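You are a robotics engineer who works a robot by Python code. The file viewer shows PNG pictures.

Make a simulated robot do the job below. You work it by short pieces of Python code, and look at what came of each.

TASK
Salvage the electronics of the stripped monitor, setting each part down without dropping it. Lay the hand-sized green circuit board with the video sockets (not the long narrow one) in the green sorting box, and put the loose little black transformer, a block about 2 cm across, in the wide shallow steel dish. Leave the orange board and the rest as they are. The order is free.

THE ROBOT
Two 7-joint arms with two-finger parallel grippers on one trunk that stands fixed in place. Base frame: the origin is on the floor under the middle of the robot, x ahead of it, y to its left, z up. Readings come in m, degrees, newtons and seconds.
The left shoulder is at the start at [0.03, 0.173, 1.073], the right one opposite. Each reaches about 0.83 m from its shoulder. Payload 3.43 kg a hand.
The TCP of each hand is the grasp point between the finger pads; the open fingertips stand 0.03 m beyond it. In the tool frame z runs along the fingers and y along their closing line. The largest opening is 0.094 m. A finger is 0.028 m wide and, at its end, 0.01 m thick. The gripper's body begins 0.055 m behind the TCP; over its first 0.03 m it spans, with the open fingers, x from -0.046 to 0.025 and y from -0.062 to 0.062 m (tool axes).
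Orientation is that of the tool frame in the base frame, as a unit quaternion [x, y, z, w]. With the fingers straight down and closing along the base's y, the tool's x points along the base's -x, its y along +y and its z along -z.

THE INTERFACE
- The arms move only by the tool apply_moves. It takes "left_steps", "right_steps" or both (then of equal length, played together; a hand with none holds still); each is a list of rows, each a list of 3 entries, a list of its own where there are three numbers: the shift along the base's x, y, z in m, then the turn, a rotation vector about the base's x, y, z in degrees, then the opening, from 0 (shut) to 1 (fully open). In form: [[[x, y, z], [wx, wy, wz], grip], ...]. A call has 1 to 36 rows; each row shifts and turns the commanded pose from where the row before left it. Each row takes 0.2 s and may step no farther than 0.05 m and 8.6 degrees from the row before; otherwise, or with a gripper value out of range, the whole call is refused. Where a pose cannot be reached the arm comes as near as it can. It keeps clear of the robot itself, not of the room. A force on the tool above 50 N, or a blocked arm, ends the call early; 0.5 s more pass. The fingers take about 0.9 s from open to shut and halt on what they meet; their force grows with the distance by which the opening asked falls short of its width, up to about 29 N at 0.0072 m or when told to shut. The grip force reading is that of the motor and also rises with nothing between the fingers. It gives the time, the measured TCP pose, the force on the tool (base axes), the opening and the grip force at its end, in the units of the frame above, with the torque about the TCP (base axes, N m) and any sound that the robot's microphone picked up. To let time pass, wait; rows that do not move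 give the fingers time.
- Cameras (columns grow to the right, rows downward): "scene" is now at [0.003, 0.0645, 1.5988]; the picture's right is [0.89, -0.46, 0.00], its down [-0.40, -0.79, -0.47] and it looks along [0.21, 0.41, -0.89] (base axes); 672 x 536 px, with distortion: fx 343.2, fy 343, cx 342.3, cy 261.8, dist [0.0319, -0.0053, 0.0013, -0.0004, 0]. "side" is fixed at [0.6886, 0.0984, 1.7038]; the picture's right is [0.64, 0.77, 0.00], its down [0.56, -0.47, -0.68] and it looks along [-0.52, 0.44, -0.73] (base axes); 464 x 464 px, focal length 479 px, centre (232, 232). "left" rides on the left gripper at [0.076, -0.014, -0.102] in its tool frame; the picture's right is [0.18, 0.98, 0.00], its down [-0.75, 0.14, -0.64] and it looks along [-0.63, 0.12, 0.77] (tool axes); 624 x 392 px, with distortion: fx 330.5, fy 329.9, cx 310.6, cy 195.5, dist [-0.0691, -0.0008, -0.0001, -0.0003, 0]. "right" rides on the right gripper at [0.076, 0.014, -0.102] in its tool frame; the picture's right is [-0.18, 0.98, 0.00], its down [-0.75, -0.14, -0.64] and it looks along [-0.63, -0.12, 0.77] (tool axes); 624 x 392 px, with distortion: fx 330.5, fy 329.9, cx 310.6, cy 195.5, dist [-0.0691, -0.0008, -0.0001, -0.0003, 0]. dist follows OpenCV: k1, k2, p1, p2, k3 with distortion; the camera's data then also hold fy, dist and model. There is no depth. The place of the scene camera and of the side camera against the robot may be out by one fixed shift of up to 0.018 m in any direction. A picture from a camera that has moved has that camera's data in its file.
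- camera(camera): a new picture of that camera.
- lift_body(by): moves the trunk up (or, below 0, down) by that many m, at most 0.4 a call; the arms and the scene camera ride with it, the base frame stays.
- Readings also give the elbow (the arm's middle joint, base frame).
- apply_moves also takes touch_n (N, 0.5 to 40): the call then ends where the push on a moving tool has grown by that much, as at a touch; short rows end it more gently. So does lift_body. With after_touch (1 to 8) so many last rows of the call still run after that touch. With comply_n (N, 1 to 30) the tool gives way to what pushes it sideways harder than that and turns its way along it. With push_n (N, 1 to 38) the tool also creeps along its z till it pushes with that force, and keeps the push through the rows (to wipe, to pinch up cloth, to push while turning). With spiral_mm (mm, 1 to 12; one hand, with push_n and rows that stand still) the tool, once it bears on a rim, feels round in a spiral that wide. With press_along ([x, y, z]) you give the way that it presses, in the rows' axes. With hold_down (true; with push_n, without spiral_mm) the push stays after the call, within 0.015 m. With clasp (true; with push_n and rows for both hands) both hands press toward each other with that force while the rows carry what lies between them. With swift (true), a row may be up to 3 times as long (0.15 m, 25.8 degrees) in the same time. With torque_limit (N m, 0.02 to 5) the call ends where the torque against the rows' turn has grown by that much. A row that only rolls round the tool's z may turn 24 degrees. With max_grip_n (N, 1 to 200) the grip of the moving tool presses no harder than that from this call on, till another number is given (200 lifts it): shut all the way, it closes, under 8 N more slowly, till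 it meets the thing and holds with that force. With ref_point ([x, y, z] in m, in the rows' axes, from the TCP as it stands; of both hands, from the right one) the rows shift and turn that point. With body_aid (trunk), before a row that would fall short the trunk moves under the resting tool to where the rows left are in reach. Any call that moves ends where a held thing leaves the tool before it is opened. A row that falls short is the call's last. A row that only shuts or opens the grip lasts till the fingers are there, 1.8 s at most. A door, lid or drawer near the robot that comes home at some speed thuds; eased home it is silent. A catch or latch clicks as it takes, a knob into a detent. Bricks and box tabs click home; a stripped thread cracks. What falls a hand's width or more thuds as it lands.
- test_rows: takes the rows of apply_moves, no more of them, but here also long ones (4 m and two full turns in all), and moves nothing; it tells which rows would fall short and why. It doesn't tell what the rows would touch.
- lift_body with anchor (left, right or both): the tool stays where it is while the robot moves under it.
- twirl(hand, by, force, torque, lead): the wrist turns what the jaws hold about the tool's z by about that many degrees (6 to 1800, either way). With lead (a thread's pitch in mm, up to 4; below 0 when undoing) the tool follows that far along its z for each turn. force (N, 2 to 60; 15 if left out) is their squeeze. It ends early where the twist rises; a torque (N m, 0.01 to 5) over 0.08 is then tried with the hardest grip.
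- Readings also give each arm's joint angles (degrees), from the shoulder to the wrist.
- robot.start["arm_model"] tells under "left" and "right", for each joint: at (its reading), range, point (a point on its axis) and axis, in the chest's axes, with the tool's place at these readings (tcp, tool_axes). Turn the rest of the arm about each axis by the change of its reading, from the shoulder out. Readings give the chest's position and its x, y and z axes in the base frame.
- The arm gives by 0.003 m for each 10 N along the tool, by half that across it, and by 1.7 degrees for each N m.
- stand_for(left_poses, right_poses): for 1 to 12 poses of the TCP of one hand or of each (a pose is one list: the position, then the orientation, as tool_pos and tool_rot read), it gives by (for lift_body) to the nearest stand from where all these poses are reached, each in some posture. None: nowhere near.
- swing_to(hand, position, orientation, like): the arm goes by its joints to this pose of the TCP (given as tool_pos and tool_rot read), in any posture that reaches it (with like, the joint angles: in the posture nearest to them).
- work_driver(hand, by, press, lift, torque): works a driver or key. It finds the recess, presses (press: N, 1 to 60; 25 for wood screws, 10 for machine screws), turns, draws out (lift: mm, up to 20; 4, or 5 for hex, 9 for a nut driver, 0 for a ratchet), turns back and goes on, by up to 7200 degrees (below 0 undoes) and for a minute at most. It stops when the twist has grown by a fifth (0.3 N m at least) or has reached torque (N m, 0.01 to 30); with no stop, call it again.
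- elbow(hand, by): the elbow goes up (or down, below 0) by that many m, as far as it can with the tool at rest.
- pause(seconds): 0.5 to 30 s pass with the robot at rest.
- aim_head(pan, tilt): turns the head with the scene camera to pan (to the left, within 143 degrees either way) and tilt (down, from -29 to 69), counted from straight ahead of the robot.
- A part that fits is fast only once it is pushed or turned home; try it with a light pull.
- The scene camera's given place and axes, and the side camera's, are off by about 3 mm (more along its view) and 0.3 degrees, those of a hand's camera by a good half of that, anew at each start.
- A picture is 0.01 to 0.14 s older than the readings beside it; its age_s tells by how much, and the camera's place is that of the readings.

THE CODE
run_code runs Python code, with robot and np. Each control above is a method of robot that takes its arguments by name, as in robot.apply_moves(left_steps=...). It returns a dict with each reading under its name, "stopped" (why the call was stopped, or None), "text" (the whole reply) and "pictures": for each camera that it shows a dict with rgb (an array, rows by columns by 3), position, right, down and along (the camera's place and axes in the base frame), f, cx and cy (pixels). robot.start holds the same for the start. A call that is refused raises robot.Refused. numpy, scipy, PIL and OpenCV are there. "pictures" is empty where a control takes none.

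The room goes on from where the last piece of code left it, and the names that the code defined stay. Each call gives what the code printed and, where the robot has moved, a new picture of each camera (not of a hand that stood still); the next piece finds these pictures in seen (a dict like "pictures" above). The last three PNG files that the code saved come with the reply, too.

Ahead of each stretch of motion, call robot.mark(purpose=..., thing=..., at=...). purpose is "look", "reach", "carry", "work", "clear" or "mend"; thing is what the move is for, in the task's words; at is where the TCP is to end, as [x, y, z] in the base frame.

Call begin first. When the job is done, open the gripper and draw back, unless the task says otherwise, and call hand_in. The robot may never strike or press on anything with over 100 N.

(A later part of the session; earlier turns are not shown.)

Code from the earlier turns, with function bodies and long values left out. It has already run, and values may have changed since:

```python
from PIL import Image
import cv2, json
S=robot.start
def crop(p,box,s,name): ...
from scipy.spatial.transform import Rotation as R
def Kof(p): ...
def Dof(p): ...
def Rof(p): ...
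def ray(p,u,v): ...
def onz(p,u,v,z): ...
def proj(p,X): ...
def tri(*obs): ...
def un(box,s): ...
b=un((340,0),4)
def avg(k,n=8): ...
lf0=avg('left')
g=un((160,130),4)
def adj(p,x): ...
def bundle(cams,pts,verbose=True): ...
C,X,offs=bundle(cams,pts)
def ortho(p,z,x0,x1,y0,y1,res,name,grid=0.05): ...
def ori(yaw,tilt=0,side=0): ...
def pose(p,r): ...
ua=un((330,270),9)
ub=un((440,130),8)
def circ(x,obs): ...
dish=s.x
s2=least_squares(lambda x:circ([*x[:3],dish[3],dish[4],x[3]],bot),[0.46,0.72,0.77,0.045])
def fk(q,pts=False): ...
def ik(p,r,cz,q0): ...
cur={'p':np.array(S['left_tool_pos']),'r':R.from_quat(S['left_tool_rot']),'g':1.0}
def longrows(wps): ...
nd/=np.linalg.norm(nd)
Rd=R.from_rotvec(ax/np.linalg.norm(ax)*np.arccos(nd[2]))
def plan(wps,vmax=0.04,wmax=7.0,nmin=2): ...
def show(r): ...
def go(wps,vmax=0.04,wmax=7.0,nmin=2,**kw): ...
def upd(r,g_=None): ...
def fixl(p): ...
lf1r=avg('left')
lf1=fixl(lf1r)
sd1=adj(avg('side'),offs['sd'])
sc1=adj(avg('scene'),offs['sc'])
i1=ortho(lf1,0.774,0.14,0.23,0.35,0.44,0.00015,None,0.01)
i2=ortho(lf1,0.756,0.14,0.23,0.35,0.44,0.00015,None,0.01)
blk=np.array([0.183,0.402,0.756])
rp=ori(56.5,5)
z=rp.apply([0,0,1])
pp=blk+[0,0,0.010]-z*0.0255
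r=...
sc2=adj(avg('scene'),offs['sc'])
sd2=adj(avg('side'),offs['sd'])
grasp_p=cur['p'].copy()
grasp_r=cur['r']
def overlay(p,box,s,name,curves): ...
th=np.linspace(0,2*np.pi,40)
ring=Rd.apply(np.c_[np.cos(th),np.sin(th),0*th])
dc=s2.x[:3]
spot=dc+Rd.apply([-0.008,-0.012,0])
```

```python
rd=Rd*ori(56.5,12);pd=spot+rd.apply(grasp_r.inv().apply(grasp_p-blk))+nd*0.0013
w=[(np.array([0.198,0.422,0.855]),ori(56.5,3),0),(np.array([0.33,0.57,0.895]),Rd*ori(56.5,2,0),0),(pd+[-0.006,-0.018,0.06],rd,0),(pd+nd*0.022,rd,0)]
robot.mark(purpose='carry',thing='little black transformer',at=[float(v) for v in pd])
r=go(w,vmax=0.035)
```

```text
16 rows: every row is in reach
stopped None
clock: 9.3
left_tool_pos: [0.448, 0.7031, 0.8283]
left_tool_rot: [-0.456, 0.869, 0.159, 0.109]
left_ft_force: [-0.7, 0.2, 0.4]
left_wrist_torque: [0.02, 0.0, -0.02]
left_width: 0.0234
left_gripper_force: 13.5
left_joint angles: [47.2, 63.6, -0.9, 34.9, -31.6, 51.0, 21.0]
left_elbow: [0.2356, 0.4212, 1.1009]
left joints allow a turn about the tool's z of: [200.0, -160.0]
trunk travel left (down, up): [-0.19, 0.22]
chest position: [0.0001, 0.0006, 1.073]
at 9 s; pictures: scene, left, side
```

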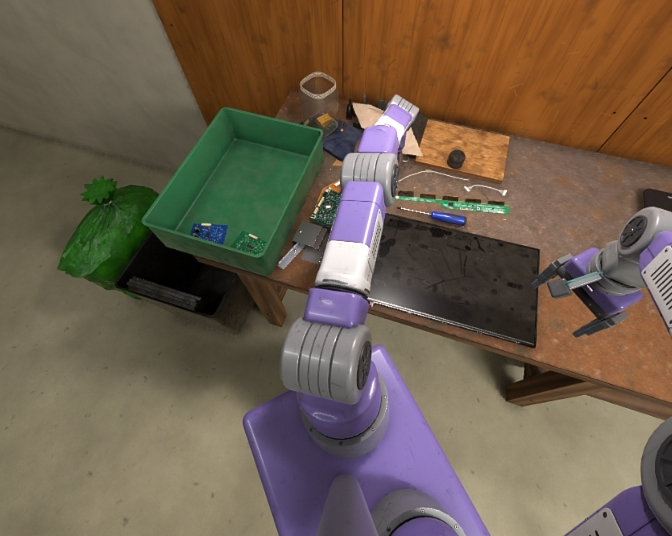

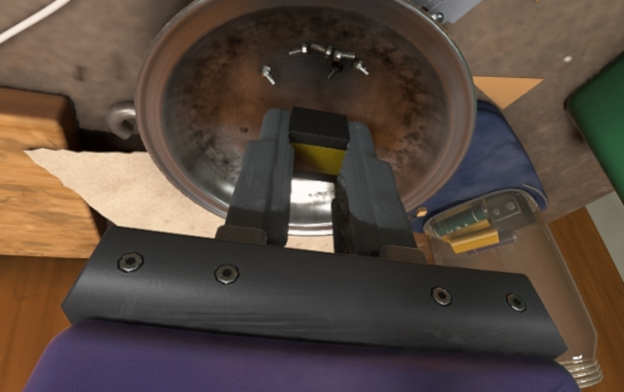

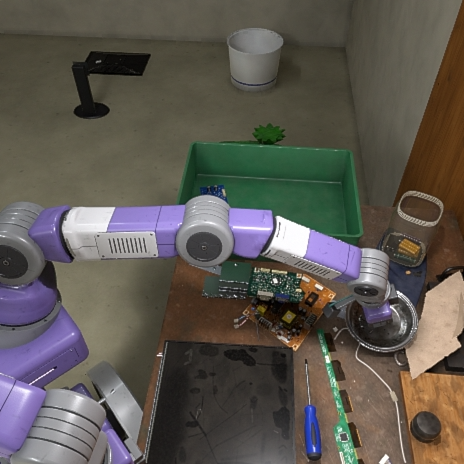

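```python
lf3=fixl(avg('left'))
def onplane(p,uv,c0,n):
    o,dd=ray(p,*uv);return o+dd*((c0-o)@n)/(dd@n)
print('screw',tri((lf3,266,70),(C['sd'],*ua(365,558)),(sc1,*un((345,120),12)(462,555))))
print('black screw',tri((lf3,337,68),(C['lf'],*ub(322,328))))
print('dot',tri((lf3,244,130),(C['sd'],*ua(526,573))))
for uv in [(274,85),(330,78),(368,74),(244,130)]:
    Q=onplane(lf3,uv,dc,nd);print(Q,rd.inv().apply(Q-spot))
sq=np.array([[x,y,0] for x in np.linspace(-.012,.012,7) for y in(-.0125,.0125)]+[[x,y,0] for y in np.linspace(-.012,.012,7) for x in(-.012,.012)])
overlay(lf3,(120,0,500,260),3,'a.png',[dish[:3]+ring*dish[5],dc+ring*s2.x[3],spot+(Rd*ori(56.5)).apply(sq)])
```

```text
screw (array([0.4606, 0.6941, 0.7701]), [0.001, 0.001, 0.001])
black screw (array([0.4286, 0.7005, 0.7781]), [0.0005, 0.0005])
dot (array([0.4891, 0.7208, 0.7727]), [0.0002, 0.0002])
[0.4615 0.705  0.7678] [ 0.0061 -0.0202 -0.0013]
[0.4347 0.7115 0.7709] [ 0.015   0.006  -0.0032]
[0.4173 0.716  0.773 ] [ 0.0206  0.0232 -0.0044]
[0.4909 0.7239 0.7699] [-0.0253 -0.0341  0.0054]
at 9 s; pictures: a.png
```

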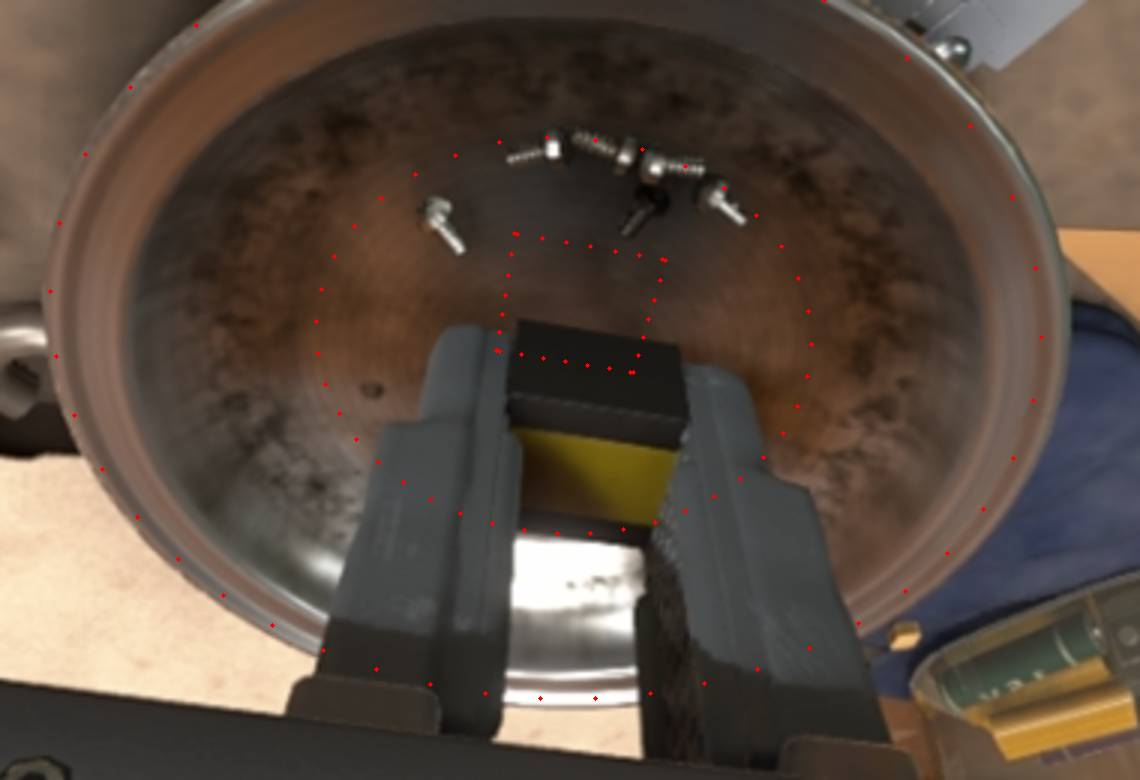

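```python
sh=Rd.apply([0.003,0.0075,0])
for tl in (12,13,14,15):
    rd2=Rd*ori(56.5,tl);pd2=spot+sh+rd2.apply(grasp_r.inv().apply(grasp_p-blk))+nd*0.0015
    w=[(pd2+nd*0.009,rd2,0),(pd2-nd*0.005,rd2,0)]
    t=robot.test_rows(left_steps=plan(w,0.004))['text'];print(tl,pd2,t)
    if 'short' not in t:break
robot.mark(purpose='carry',thing='little black transformer',at=[float(v) for v in pd2])
r=go(w,vmax=0.004,touch_n=2.0)
```

```text
12 [0.4502 0.715  0.8087] every row is in reach
9 rows: every row is in reach
stopped stopped in row 8 (left hand): the force on the tool changed by as much as was asked; the commanded pose now lies on the row's line, as far along as the tool got
clock: 11.4
left_tool_pos: [0.4487, 0.7131, 0.8137]
left_tool_rot: [-0.457, 0.868, 0.156, 0.116]
left_ft_force: [0.1, 0.0, 0.3]
left_wrist_torque: [-0.03, 0.0, 0.0]
left_width: 0.0234
left_gripper_force: 12.6
left_joint angles: [48.5, 70.5, 0.5, 22.9, -30.2, 54.4, 17.1]
left_elbow: [0.239, 0.4196, 1.0643]
left joints allow a turn about the tool's z of: [190.0, -160.0]
trunk travel left (down, up): [-0.19, 0.22]
chest position: [0.0001, 0.0006, 1.073]
stopped in row 8 (left hand): the force on the tool changed by as much as was asked; the commanded pose now lies on the row's line, as far along as the tool got
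at 11 s; pictures: scene, left, side
```

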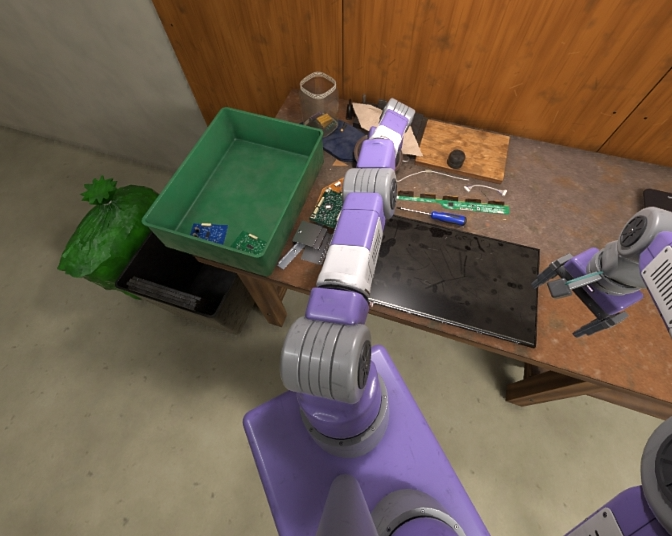

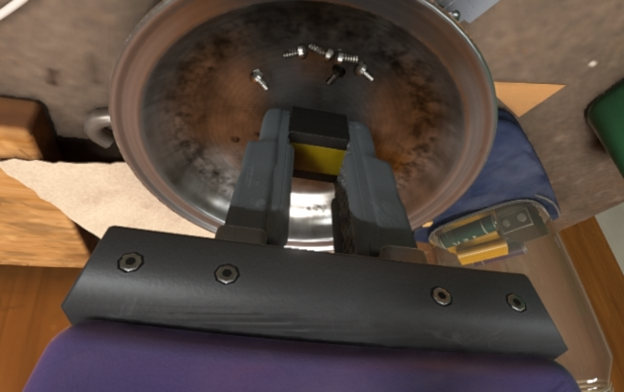

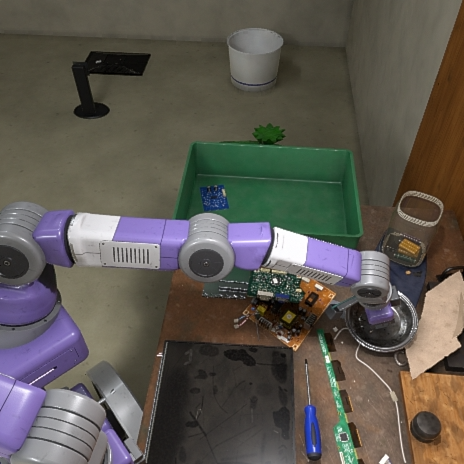

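```python
lf4=fixl(avg('left'))
r=robot.pause(seconds=0.5);show(r);upd(r)
crop(lf4,(210,20,410,200),5,'a.png');crop(lf3,(210,20,410,200),5,'b.png')
Tb=cur['r']*grasp_r.inv()
cor=np.array([blk+ori(56.5).apply([x,y,0]) for x in(-.0115,.0115) for y in(-.012,.012)])
cor=cur['p']+Tb.apply(cor-grasp_p);print(cor,(cor-dc)@nd)
Q=tri((lf3,243.8,129.7),(lf4,235.5,139.5),(C['sd'],*ua(526,573)));print(Q,(Q[0]-dc)@nd)
```

```text
stopped None
clock: 12.1
left_tool_pos: [0.4509, 0.7143, 0.8129]
left_tool_rot: [-0.457, 0.868, 0.156, 0.116]
left_ft_force: [-0.2, 0.3, -0.5]
left_mean force: [0.52, -0.3, 0.4]
left_wrist_torque: [-0.02, 0.02, 0.01]
left_width: 0.0234
left_gripper_force: 13.1
left_joint angles: [48.6, 71.4, 0.7, 20.9, -30.0, 55.3, 16.5]
left_elbow: [0.2391, 0.4193, 1.0547]
trunk travel left (down, up): [-0.19, 0.22]
chest position: [0.0001, 0.0007, 1.073]
[[0.4686 0.73   0.78  ]
 [0.4487 0.7428 0.784 ]
 [0.4558 0.7119 0.7741]
 [0.4359 0.7246 0.7781]] [0.0071 0.0072 0.0044 0.0044]
(array([0.4894, 0.7197, 0.7736]), [0.0009, 0.001, 0.0003]) 0.0043583213249229515
at 12 s; pictures: scene, side, a.png, b.png
```

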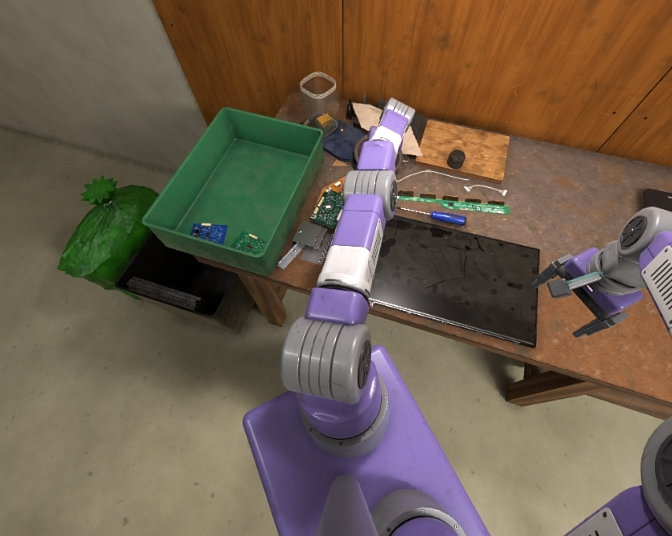

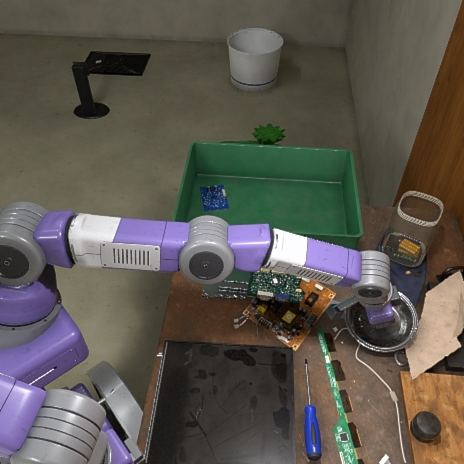

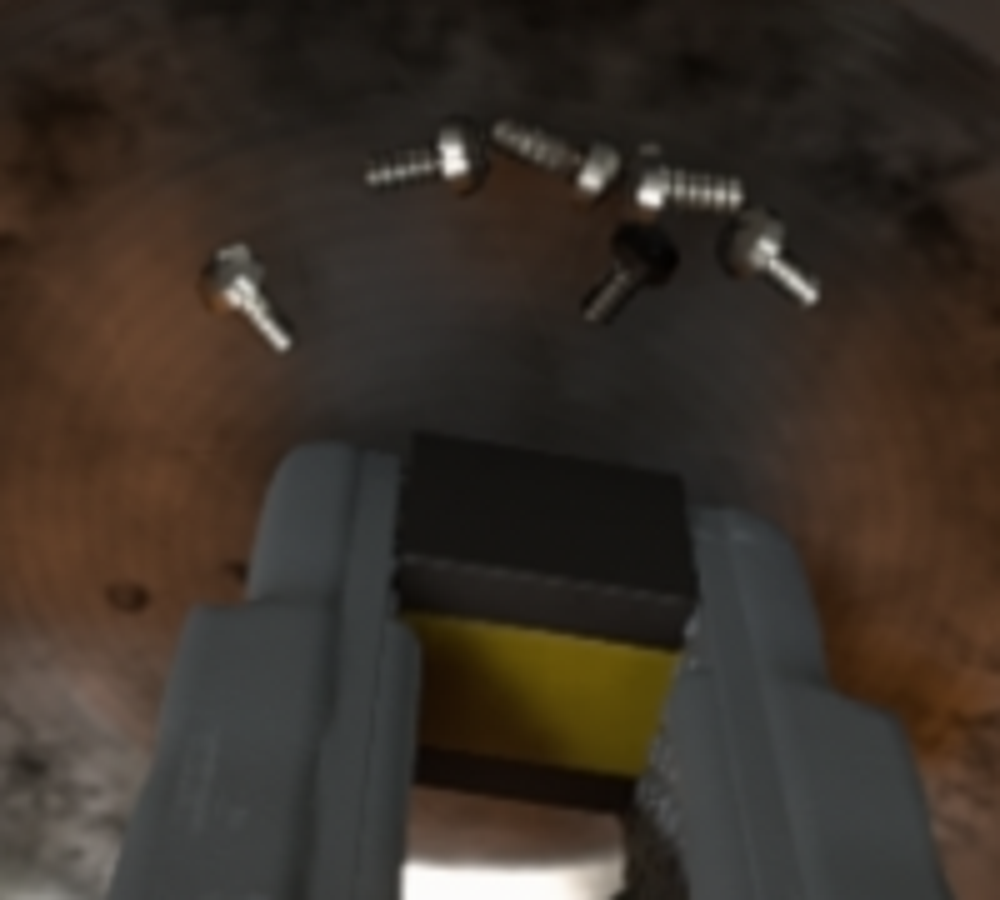

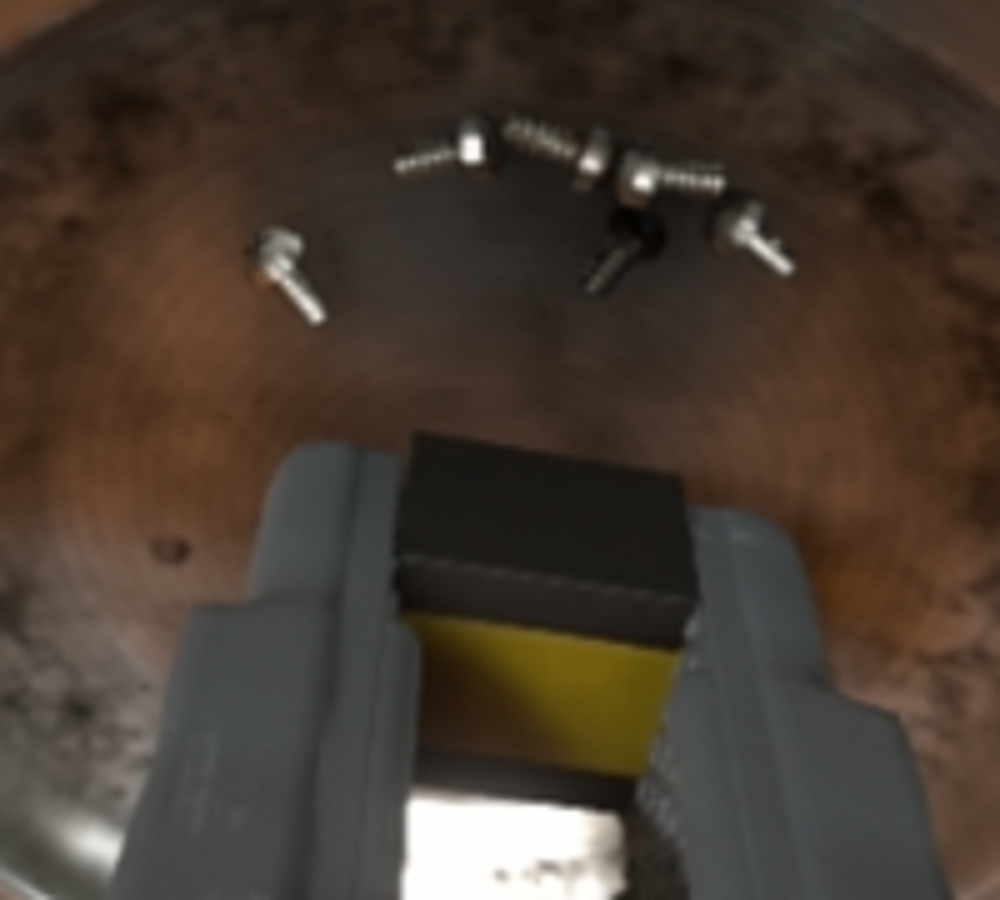

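```python
k8=un((190,245),8);k10=un((270,170),10)
print('TL',tri((sd1,*k8(505,178)),(sc2,*k10(395,485))))
print('holeL',tri((sd1,*k8(535,197)),(sc2,*k10(430,465))))
print('holeR',tri((sd1,*k8(872,245)),(sc2,*k10(578,205)),(C['lf'],*b(808,140))))
print('chip',tri((sd1,*k8(683,285)),(sc2,*k10(582,367))))
print('BL',tri((sd1,*k8(455,407)),(sc2,*k10(580,565))))
print('TR',tri((sd1,*k8(897,228)),(C['lf'],*b(842,159))))
print('BR',tri((sd1,*k8(872,464)),(C['lf'],*b(510,296))))
print('notch',tri((sd1,*k8(880,330)),(C['lf'],*b(688,212))))
print('vga',tri((sd1,*k8(738,405)),(C['lf'],*b(512,162))))
print('dvi r',tri((sd1,*k8(667,380)),(C['lf'],*b(513,74))))
crop(sd2,(165,130,375,280),5,'a.png');crop(sc2,(130,95,340,290),5,'b.png')
ortho(sd1,0.786,0.10,0.36,0.48,0.74,0.00025,'c.png',0.02);
```

```text
TL (array([0.1672, 0.6058, 0.7888]), [0.0003, 0.0003])
holeL (array([0.1788, 0.6075, 0.7892]), [0.0005, 0.0005])
holeR (array([0.2565, 0.673 , 0.7888]), [0.0005, 0.0008, 0.0006])
chip (array([0.2319, 0.6186, 0.7898]), [0.0006, 0.0006])
BL (array([0.2072, 0.5587, 0.7694]), [0.0093, 0.0093])
TR (array([0.2577, 0.6828, 0.791 ]), [0.0003, 0.0003])
BR (array([0.3104, 0.6192, 0.7847]), [0.0006, 0.0006])
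notch (array([0.2795, 0.6536, 0.787 ]), [0.0004, 0.0004])
vga (array([0.2766, 0.5976, 0.7971]), [0.0003, 0.0003])
dvi r (array([0.258 , 0.5876, 0.7987]), [0.0002, 0.0002])
at 12 s; pictures: a.png, b.png, c.png
```

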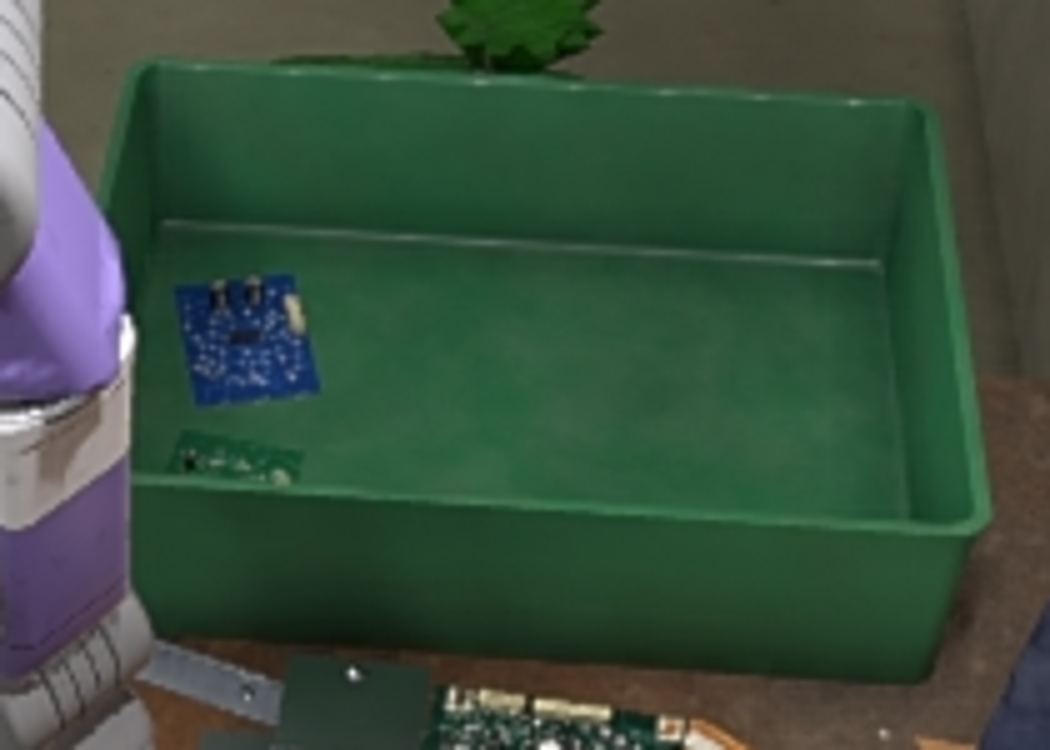

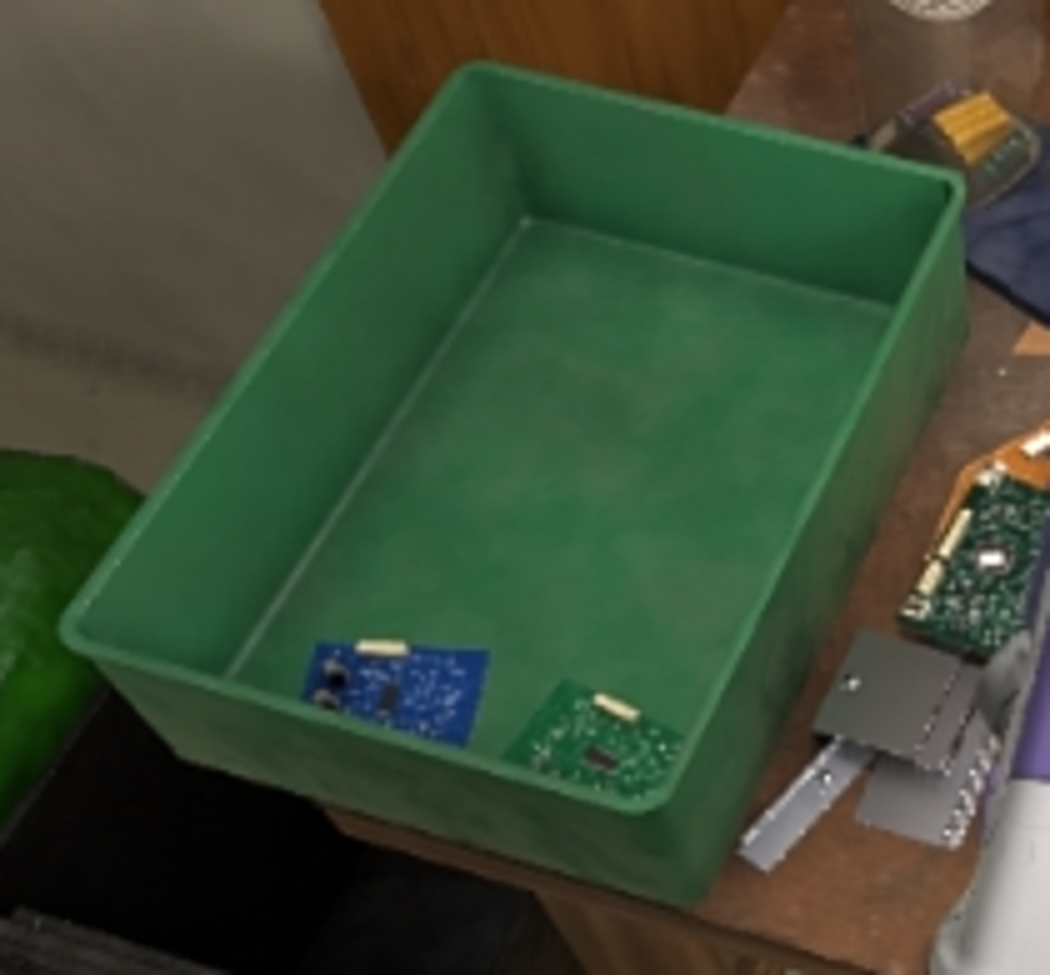

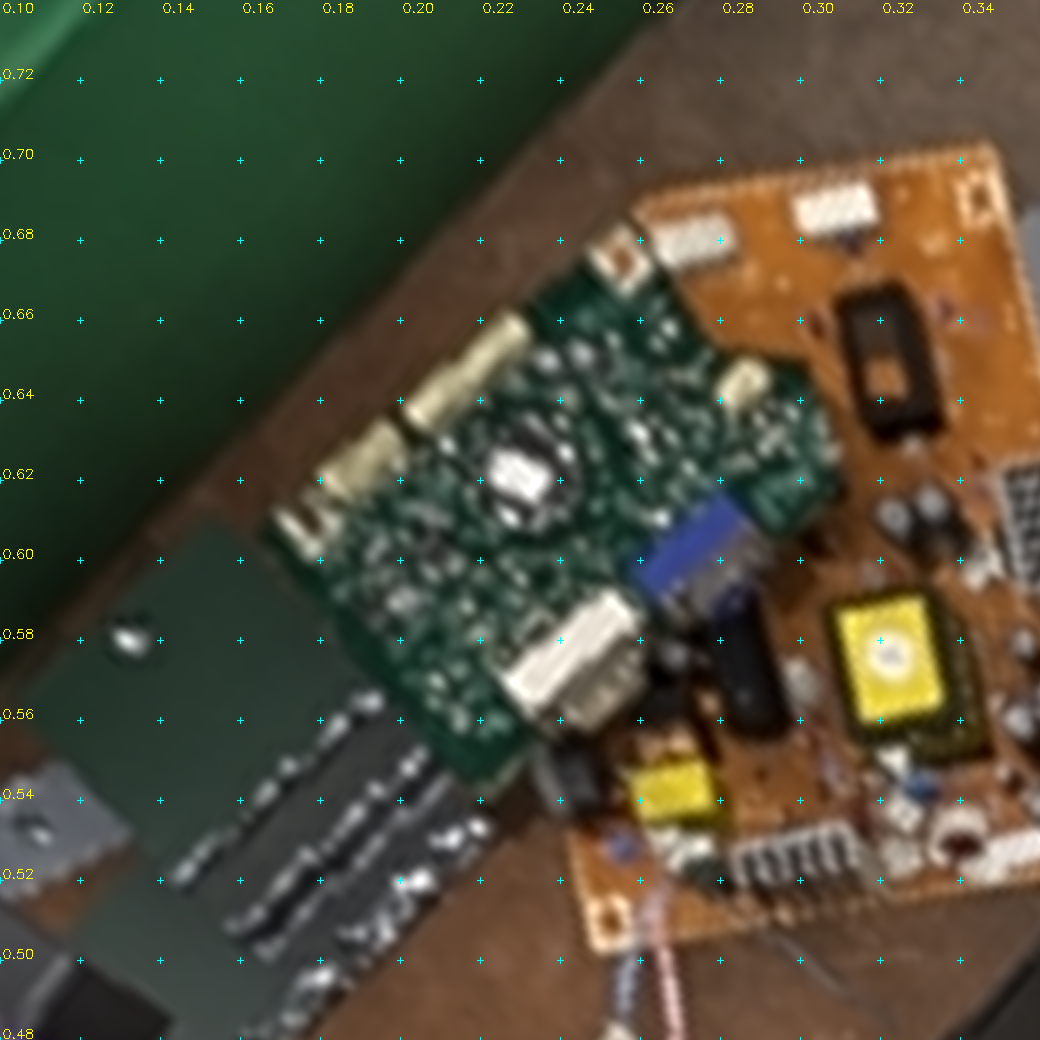

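```python
m5=un((165,130),5);n5=un((130,95),5)
B={}
for nm,p1,p2 in [('farL',(138,60),(62,632)),('farR',(930,103),(474,62)),('nearR',(985,528),(962,178)),('floor farR',(880,265),(526,219)),('blue1',(320,392),(490,651)),('blue2',(293,275),(317,643)),('green1',(303,451),(564,680)),('botR',(928,682),(966,335)),('sheet screw',(353,673),(851,682)),('sheet c',(287,655),(814,728)),('sheet c2',(431,665),(864,631))]:
    B[nm]=tri((sd2,*m5(*p1)),(sc2,*n5(*p2)));print(nm,B[nm])
B['nearL']=tri((C['sd'],*g(52,374)),(sc2,*n5(655,806)));print(B['nearL'])
yaw=40.2;U=np.array([np.cos(np.radians(yaw)),np.sin(np.radians(yaw)),0]);V=np.array([-U[1],U[0],0]);O=np.array([0.2185,0.5425,0])
def uv_(p):p=np.array(p);return np.array([(p-O)@U,(p-O)@V,p[2]])
for k in B:print(k,uv_(B[k][0]))
for nm,p in dict(TL=[0.1672,0.6058,0.7888],TR=[0.2577,0.6828,0.791],BR=[0.3104,0.6192,0.7847],vga=[0.2766,0.5976,0.7971],dvir=[0.258,0.5876,0.7987],chip=[0.2319,0.6186,0.7898]).items():print(nm,uv_(p))
```

```text
farL (array([-0.2207,  0.7182,  0.885 ]), [0.0014, 0.0014])
farR (array([0.088 , 1.0314, 0.8818]), [0.0028, 0.0028])
nearR (array([0.3107, 0.8123, 0.8777]), [0.0011, 0.0011])
floor farR (array([0.0851, 1.0228, 0.7679]), [0.0014, 0.0014])
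blue1 (array([-0.0451,  0.7052,  0.7661]), [0.0005, 0.0005])
blue2 (array([-0.131 ,  0.7558,  0.7652]), [0.0007, 0.0007])
green1 (array([-0.0142,  0.6673,  0.7676]), [0.0012, 0.0012])
botR (array([0.3051, 0.8109, 0.7571]), [0.0026, 0.0026])
sheet screw (array([0.128 , 0.5836, 0.7796]), [0.0001, 0.0001])
sheet c (array([0.0979, 0.566 , 0.7788]), [0.0003, 0.0003])
sheet c2 (array([0.1487, 0.6152, 0.7779]), [0.002, 0.002])
(array([0.0018, 0.4956, 0.8833]), [0.0002, 0.0002])
farL [-0.2221  0.4177  0.885 ]
farR [0.2159 0.4576 0.8818]
nearR [0.2446 0.1466 0.8777]
floor farR [0.2081 0.453  0.7679]
blue1 [-0.0963  0.2944  0.7661]
blue2 [-0.1293  0.3885  0.7652]
green1 [-0.0972  0.2455  0.7676]
botR [0.2394 0.1491 0.7571]
sheet screw [-0.0426  0.0897  0.7796]
sheet c [-0.077   0.0958  0.7788]
sheet c2 [-0.0064  0.1006  0.7779]
nearL [-0.1958  0.104   0.8833]
TL [0.0017 0.0815 0.7888]
TR [0.1205 0.0819 0.791 ]
BR [ 0.1197 -0.0007  0.7847]
vga [0.0799 0.0046 0.7971]
dvir [0.0593 0.009  0.7987]
chip [0.0594 0.0495 0.7898]
at 12 s; pictures: none, as the robot has not moved
```

```python
zt=cur['r'].apply([0,0,1]);up=cur['p']-zt*0.055
robot.mark(purpose='clear',thing='little black transformer',at=[float(v) for v in up])
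r=robot.apply_moves(left_steps=[[[0,0,0],[0,0,0],0.42]]);upd(r,0.42);show(r)
lf5=fixl(robot.camera(camera='left')['pictures']['left']);crop(lf5,(160,0,460,230),3,'a.png')
def W(u,v,z): return O+U*u+V*v+np.array([0,0,z])
hov=W(0.056,0.037,0.872)
rows=plan([(up,cur['r'],0.45),(W(0.14,0.012,0.895),ori(46,7),0.85),(hov,ori(40.2,0),1.0)],0.035,6.5)
print(len(rows),robot.test_rows(left_steps=rows)['text'])
if r['left_width']>0.035:
    robot.mark(purpose='reach',thing='green circuit board with the video sockets',at=[float(v) for v in W(0.058,0.037,0.814)])
    r=robot.apply_moves(left_steps=rows);upd(r,1.0);show(r)
```

```text
stopped None
clock: 12.9
left_tool_pos: [0.4507, 0.7141, 0.8125]
left_tool_rot: [-0.458, 0.868, 0.153, 0.118]
left_ft_force: [0.1, -0.4, -0.7]
left_mean force: [0.22, -0.1, 0.41]
left_wrist_torque: [-0.04, 0.03, 0.01]
left_width: 0.0393
left_gripper_force: 0.0
left_joint angles: [48.8, 70.7, 0.9, 22.5, -29.9, 54.4, 16.7]
left_elbow: [0.2388, 0.4211, 1.0619]
left joints allow a turn about the tool's z of: [190.0, -160.0]
trunk travel left (down, up): [-0.19, 0.22]
chest position: [0.0002, 0.0007, 1.073]
11 every row is in reach
stopped None
clock: 15.7
left_tool_pos: [0.2377, 0.6086, 0.8719]
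left_tool_rot: [-0.342, 0.94, 0.0, 0.0]
left_ft_force: [-0.4, 0.4, 0.1]
left_wrist_torque: [-0.03, -0.01, 0.0]
left_width: 0.0923
left_gripper_force: 0.1
left_joint angles: [69.2, 27.9, 8.5, 92.1, -19.2, 43.8, -10.3]
left_elbow: [0.0982, 0.4226, 1.2715]
left joints allow a turn about the tool's z of: [190.0, -240.0]
trunk travel left (down, up): [-0.19, 0.22]
chest position: [0.0001, 0.0007, 1.073]
at 16 s; pictures: scene, left, side, a.png
```

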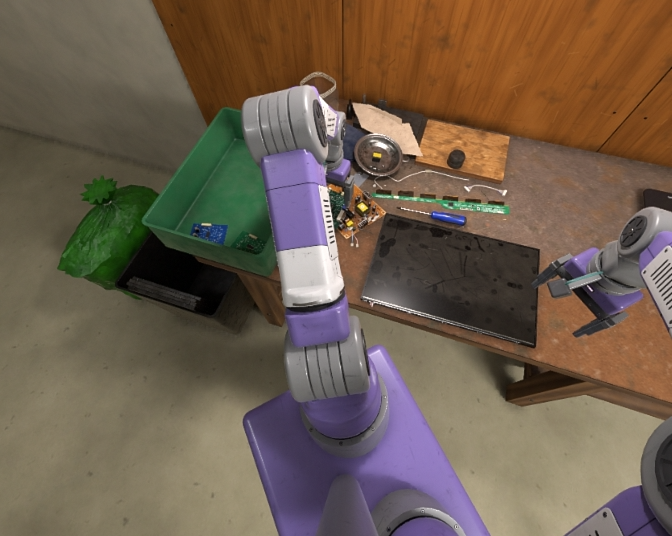

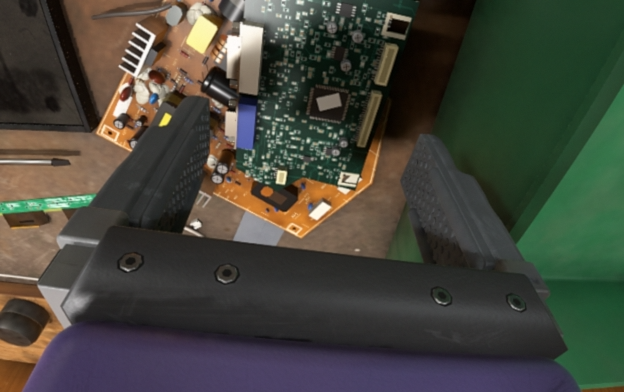

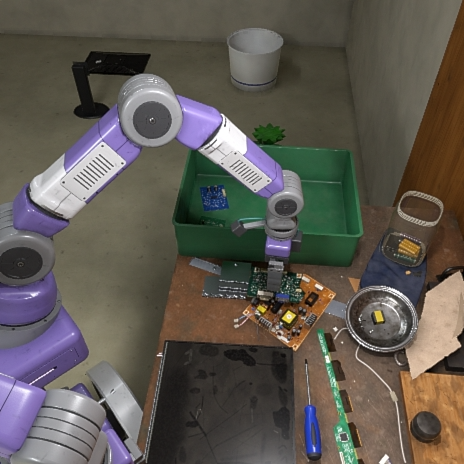

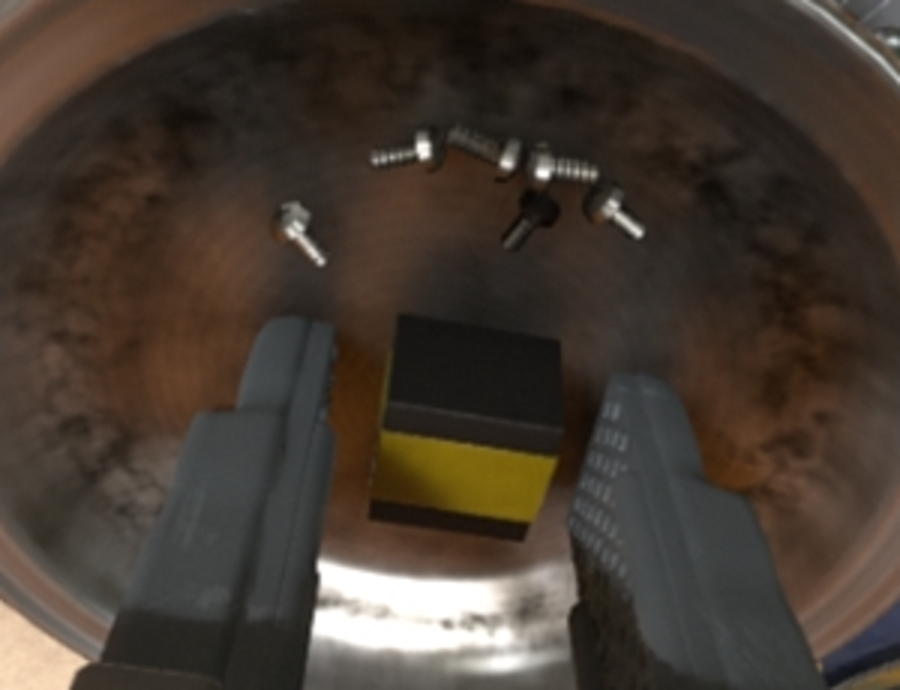

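```python
lf6r=avg('left');lf6=fixl(lf6r)
crop(lf6,(180,0,430,210),5,'a.png')
def orthouv(p,z,u0,u1,v0,v1,res,grid=0.01):
    us=np.arange(u0,u1,res);vs=np.arange(v1,v0,-res);UU,VV=np.meshgrid(us,vs)
    ZZ=z(UU,VV) if callable(z) else np.full(UU.shape,z)
    G=(O+UU[...,None]*U+VV[...,None]*V+ZZ[...,None]*np.array([0,0,1.])).reshape(-1,3)
    uv=proj(p,G).reshape(len(vs),len(us),2).astype(np.float32)
    im=cv2.remap(np.asarray(p['rgb']).astype(np.uint8),uv[...,0],uv[...,1],cv2.INTER_CUBIC)
    for x in np.arange(np.ceil(u0/grid)*grid,u1,grid):
        u=int(round((x-u0)/res));cv2.putText(im,'%d'%round(x*1000),(u-8,12),0,0.45,(255,255,0),1)
        for y in np.arange(np.ceil(v0/grid)*grid,v1,grid):
            v=int(round((v1-y)/res));cv2.drawMarker(im,(u,v),(255,0,255),0,7,1);cv2.putText(im,'%d'%round(y*1000),(2,v+4),0,0.45,(255,255,0),1)
    return im
Image.fromarray(orthouv(lf6,lambda u,v:0.785+v*0.055,-0.02,0.14,-0.04,0.11,0.00015)).save('b.png')
crop(lf0,(400,0,570,100),7,'c.png')
```

```text
at 16 s; pictures: a.png, b.png, c.png
```

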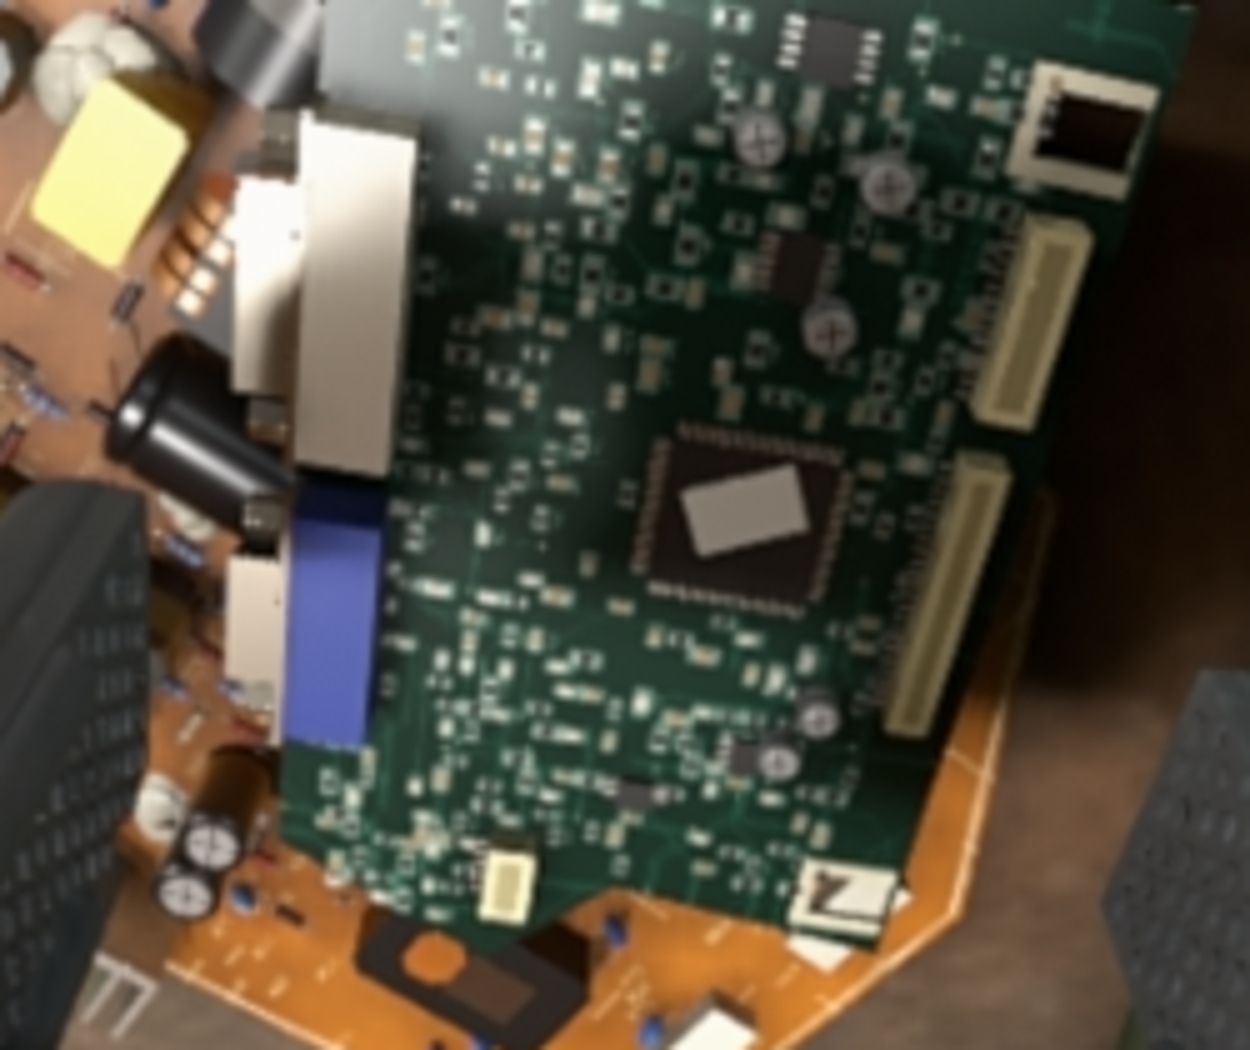

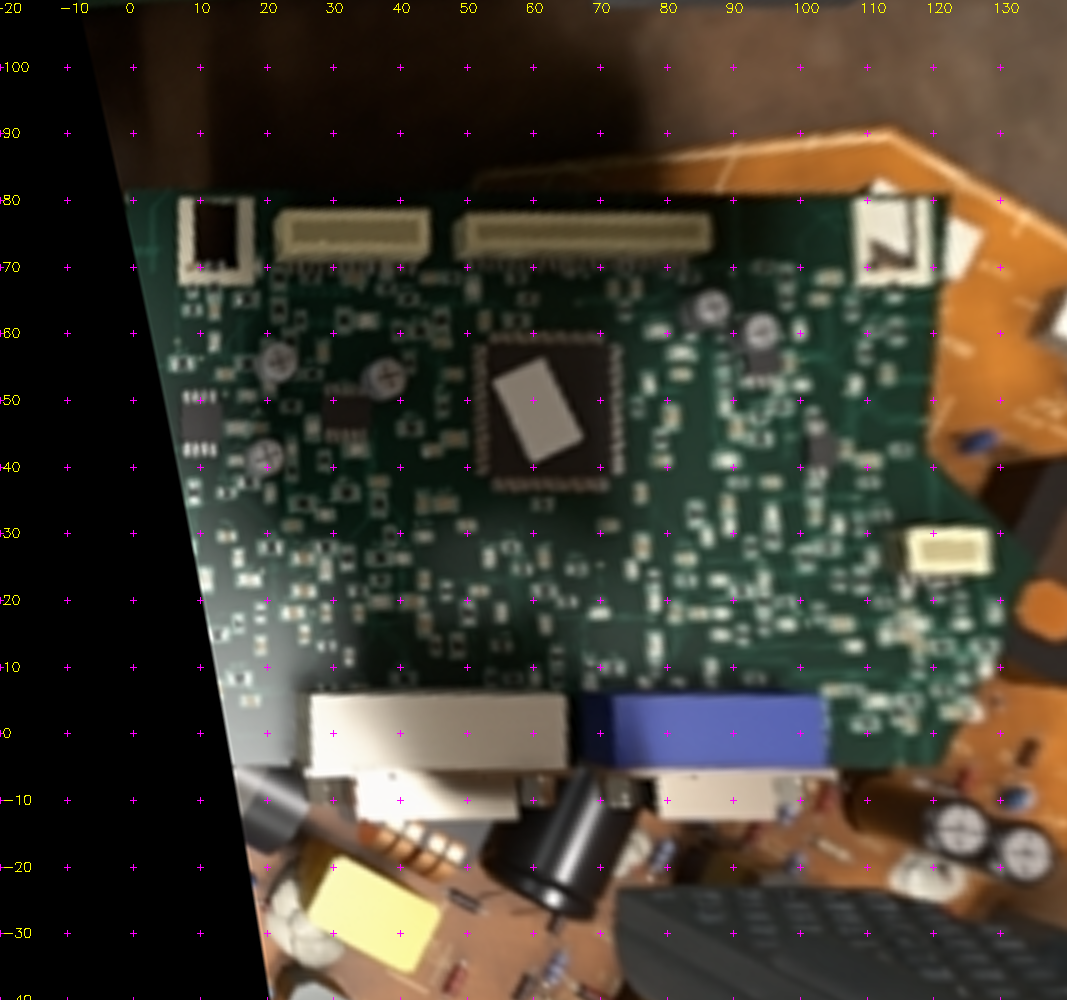

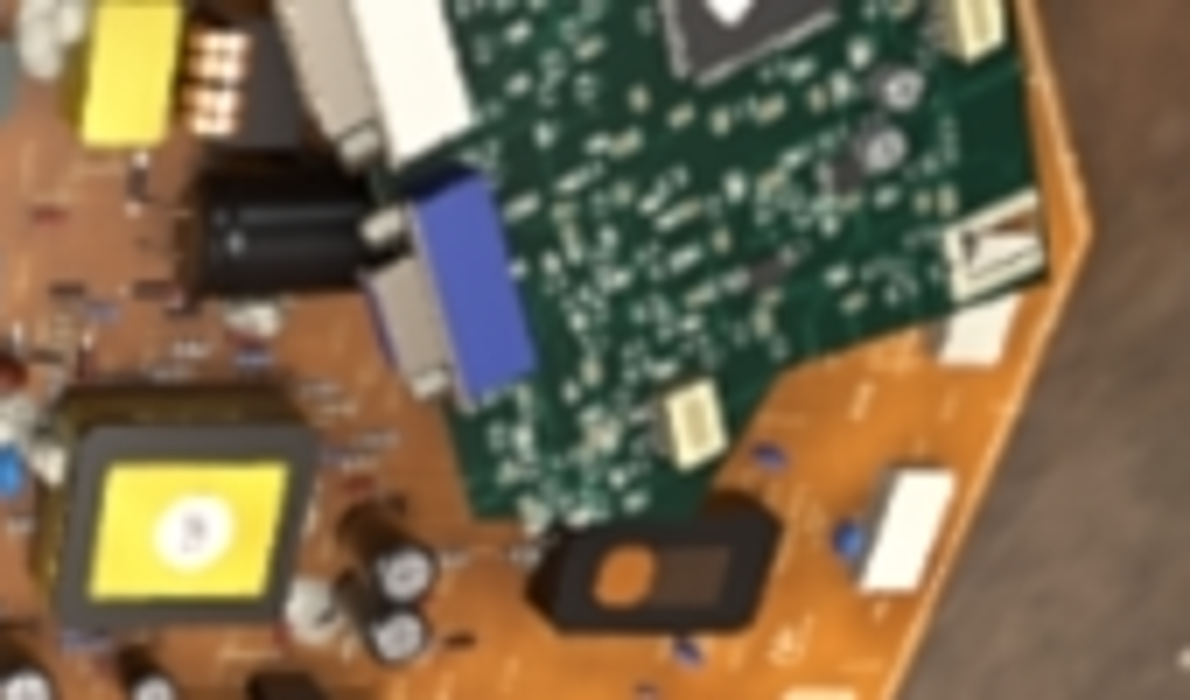

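```python
q5=un((180,0),5);q7=un((400,0),7);L0=C['lf']
for nm,p1,p2,p3 in [('vga top a',(381,528),(484,171),None),('vga top b',(364,746),(536,371),None),('vga top c',(287,738),(477,402),None),('vga top d',(298,518),(421,203),None),
 ('dvi a',(387,474),(474,124),None),('dvi b',(297,464),(398,166),None),('vga shell',(230,558),(365,278),None),
 ('cap1',(818,717),(901,87),None),('cap2',(778,762),(883,149),None),('conn',(509,886),(696,423),(870,362)),('BR',(279,833),(474,517),None),('TR',(876,952),(1049,280),None),('notch',(612,887),(780,373),None),('chipc',(820,612),(838,15),None),('chipd',(632,590),(682,88),None),('ic',(633,795),(768,272),None),
 ('ocap',(212,845),(406,574),(882,510)),('black circle',(436,957),(624,576),(962,438)),('yellow c',(112,267),(85,145),None),('bigtr',(-75,600),(192,531),(793,572)),('ocorner',(958,915),(1091,232),None)]:
    ob=[(lf6,*q5(*p1)),(L0,*q7(*p2))]
    Q=tri(*ob);print(nm,uv_(Q[0]),Q[1], '' if p3 is None else uv_(tri(*ob,(sd1,*k8(*p3)))[0]))
for nm,p1,z_ in [('dvi shell',(237,180),.795),('dvi shell2',(235,390),.795),('dvi back1',(415,142),.797),('dvi back2',(387,474),.797),('dvi f1',(302,118),.797),('edge',(320,85),.785),('TL',(1195,8),.789)]:print(nm,uv_(onz(lf6,*q5(*p1),z_)))
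crop(lf6,(390,120,540,280),6,'a.png');crop(lf6,(80,85,230,245),6,'b.png')
sd6=adj(avg('side'),offs['sd']);crop(sd6,(240,240,320,320),12,'c.png')
```

```text
vga top a [0.0632 0.0073 0.8028] [0.0001, 0.0001] 
vga top b [0.0929 0.0074 0.8018] [0.0004, 0.0004] 
vga top c [ 0.0922 -0.0016  0.8037] [0.0004, 0.0004] 
vga top d [ 0.0628 -0.0016  0.8042] [0.0, 0.0] 
dvi a [0.0567 0.0075 0.8032] [0.0001, 0.0001] 
dvi b [ 0.0578 -0.0024  0.8015] [0.0, 0.0] 
vga shell [ 0.0709 -0.0098  0.7996] [0.0003, 0.0003] 
cap1 [0.0793 0.061  0.8011] [0.0001, 0.0001] 
cap2 [0.0865 0.0577 0.8007] [0.0, 0.0] 
conn [0.1128 0.0275 0.7989] [0.0001, 0.0001] [0.1158 0.0282 0.7947]
BR [ 0.1137 -0.0035  0.7937] [0.0004, 0.0004] 
TR [0.1184 0.0794 0.7948] [0.0001, 0.0001] 
notch [0.1133 0.0413 0.7952] [0.0001, 0.0001] 
chipc [0.0718 0.0604 0.7882] [0.0, 0.0] 
chipd [0.0686 0.0363 0.7959] [0.0005, 0.0005] 
ic [0.097  0.0414 0.7973] [0.0002, 0.0002] 
ocap [ 0.1208 -0.0135  0.7884] [0.0, 0.0] [ 0.124  -0.0137  0.7834]
black circle [0.1417 0.0187 0.7808] [0.0002, 0.0002] [0.1451 0.0193 0.7764]
yellow c [ 0.0505 -0.0323  0.7624] [0.0024, 0.0024] 
bigtr [ 0.0857 -0.0436  0.8039] [0.0049, 0.0049] [ 0.0959 -0.0449  0.7898]
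ocorner [0.126  0.0971 0.7729] [0.0004, 0.0004] 
dvi shell [ 0.0311 -0.011   0.795 ]
dvi shell2 [ 0.0533 -0.0105  0.795 ]
dvi back1 [0.024  0.0068 0.797 ]
dvi back2 [0.0593 0.007  0.797 ]
dvi f1 [ 0.0236 -0.0044  0.797 ]
edge [ 0.0229 -0.0046  0.785 ]
TL [-0.0011  0.0814  0.789 ]
at 16 s; pictures: a.png, b.png, c.png
```

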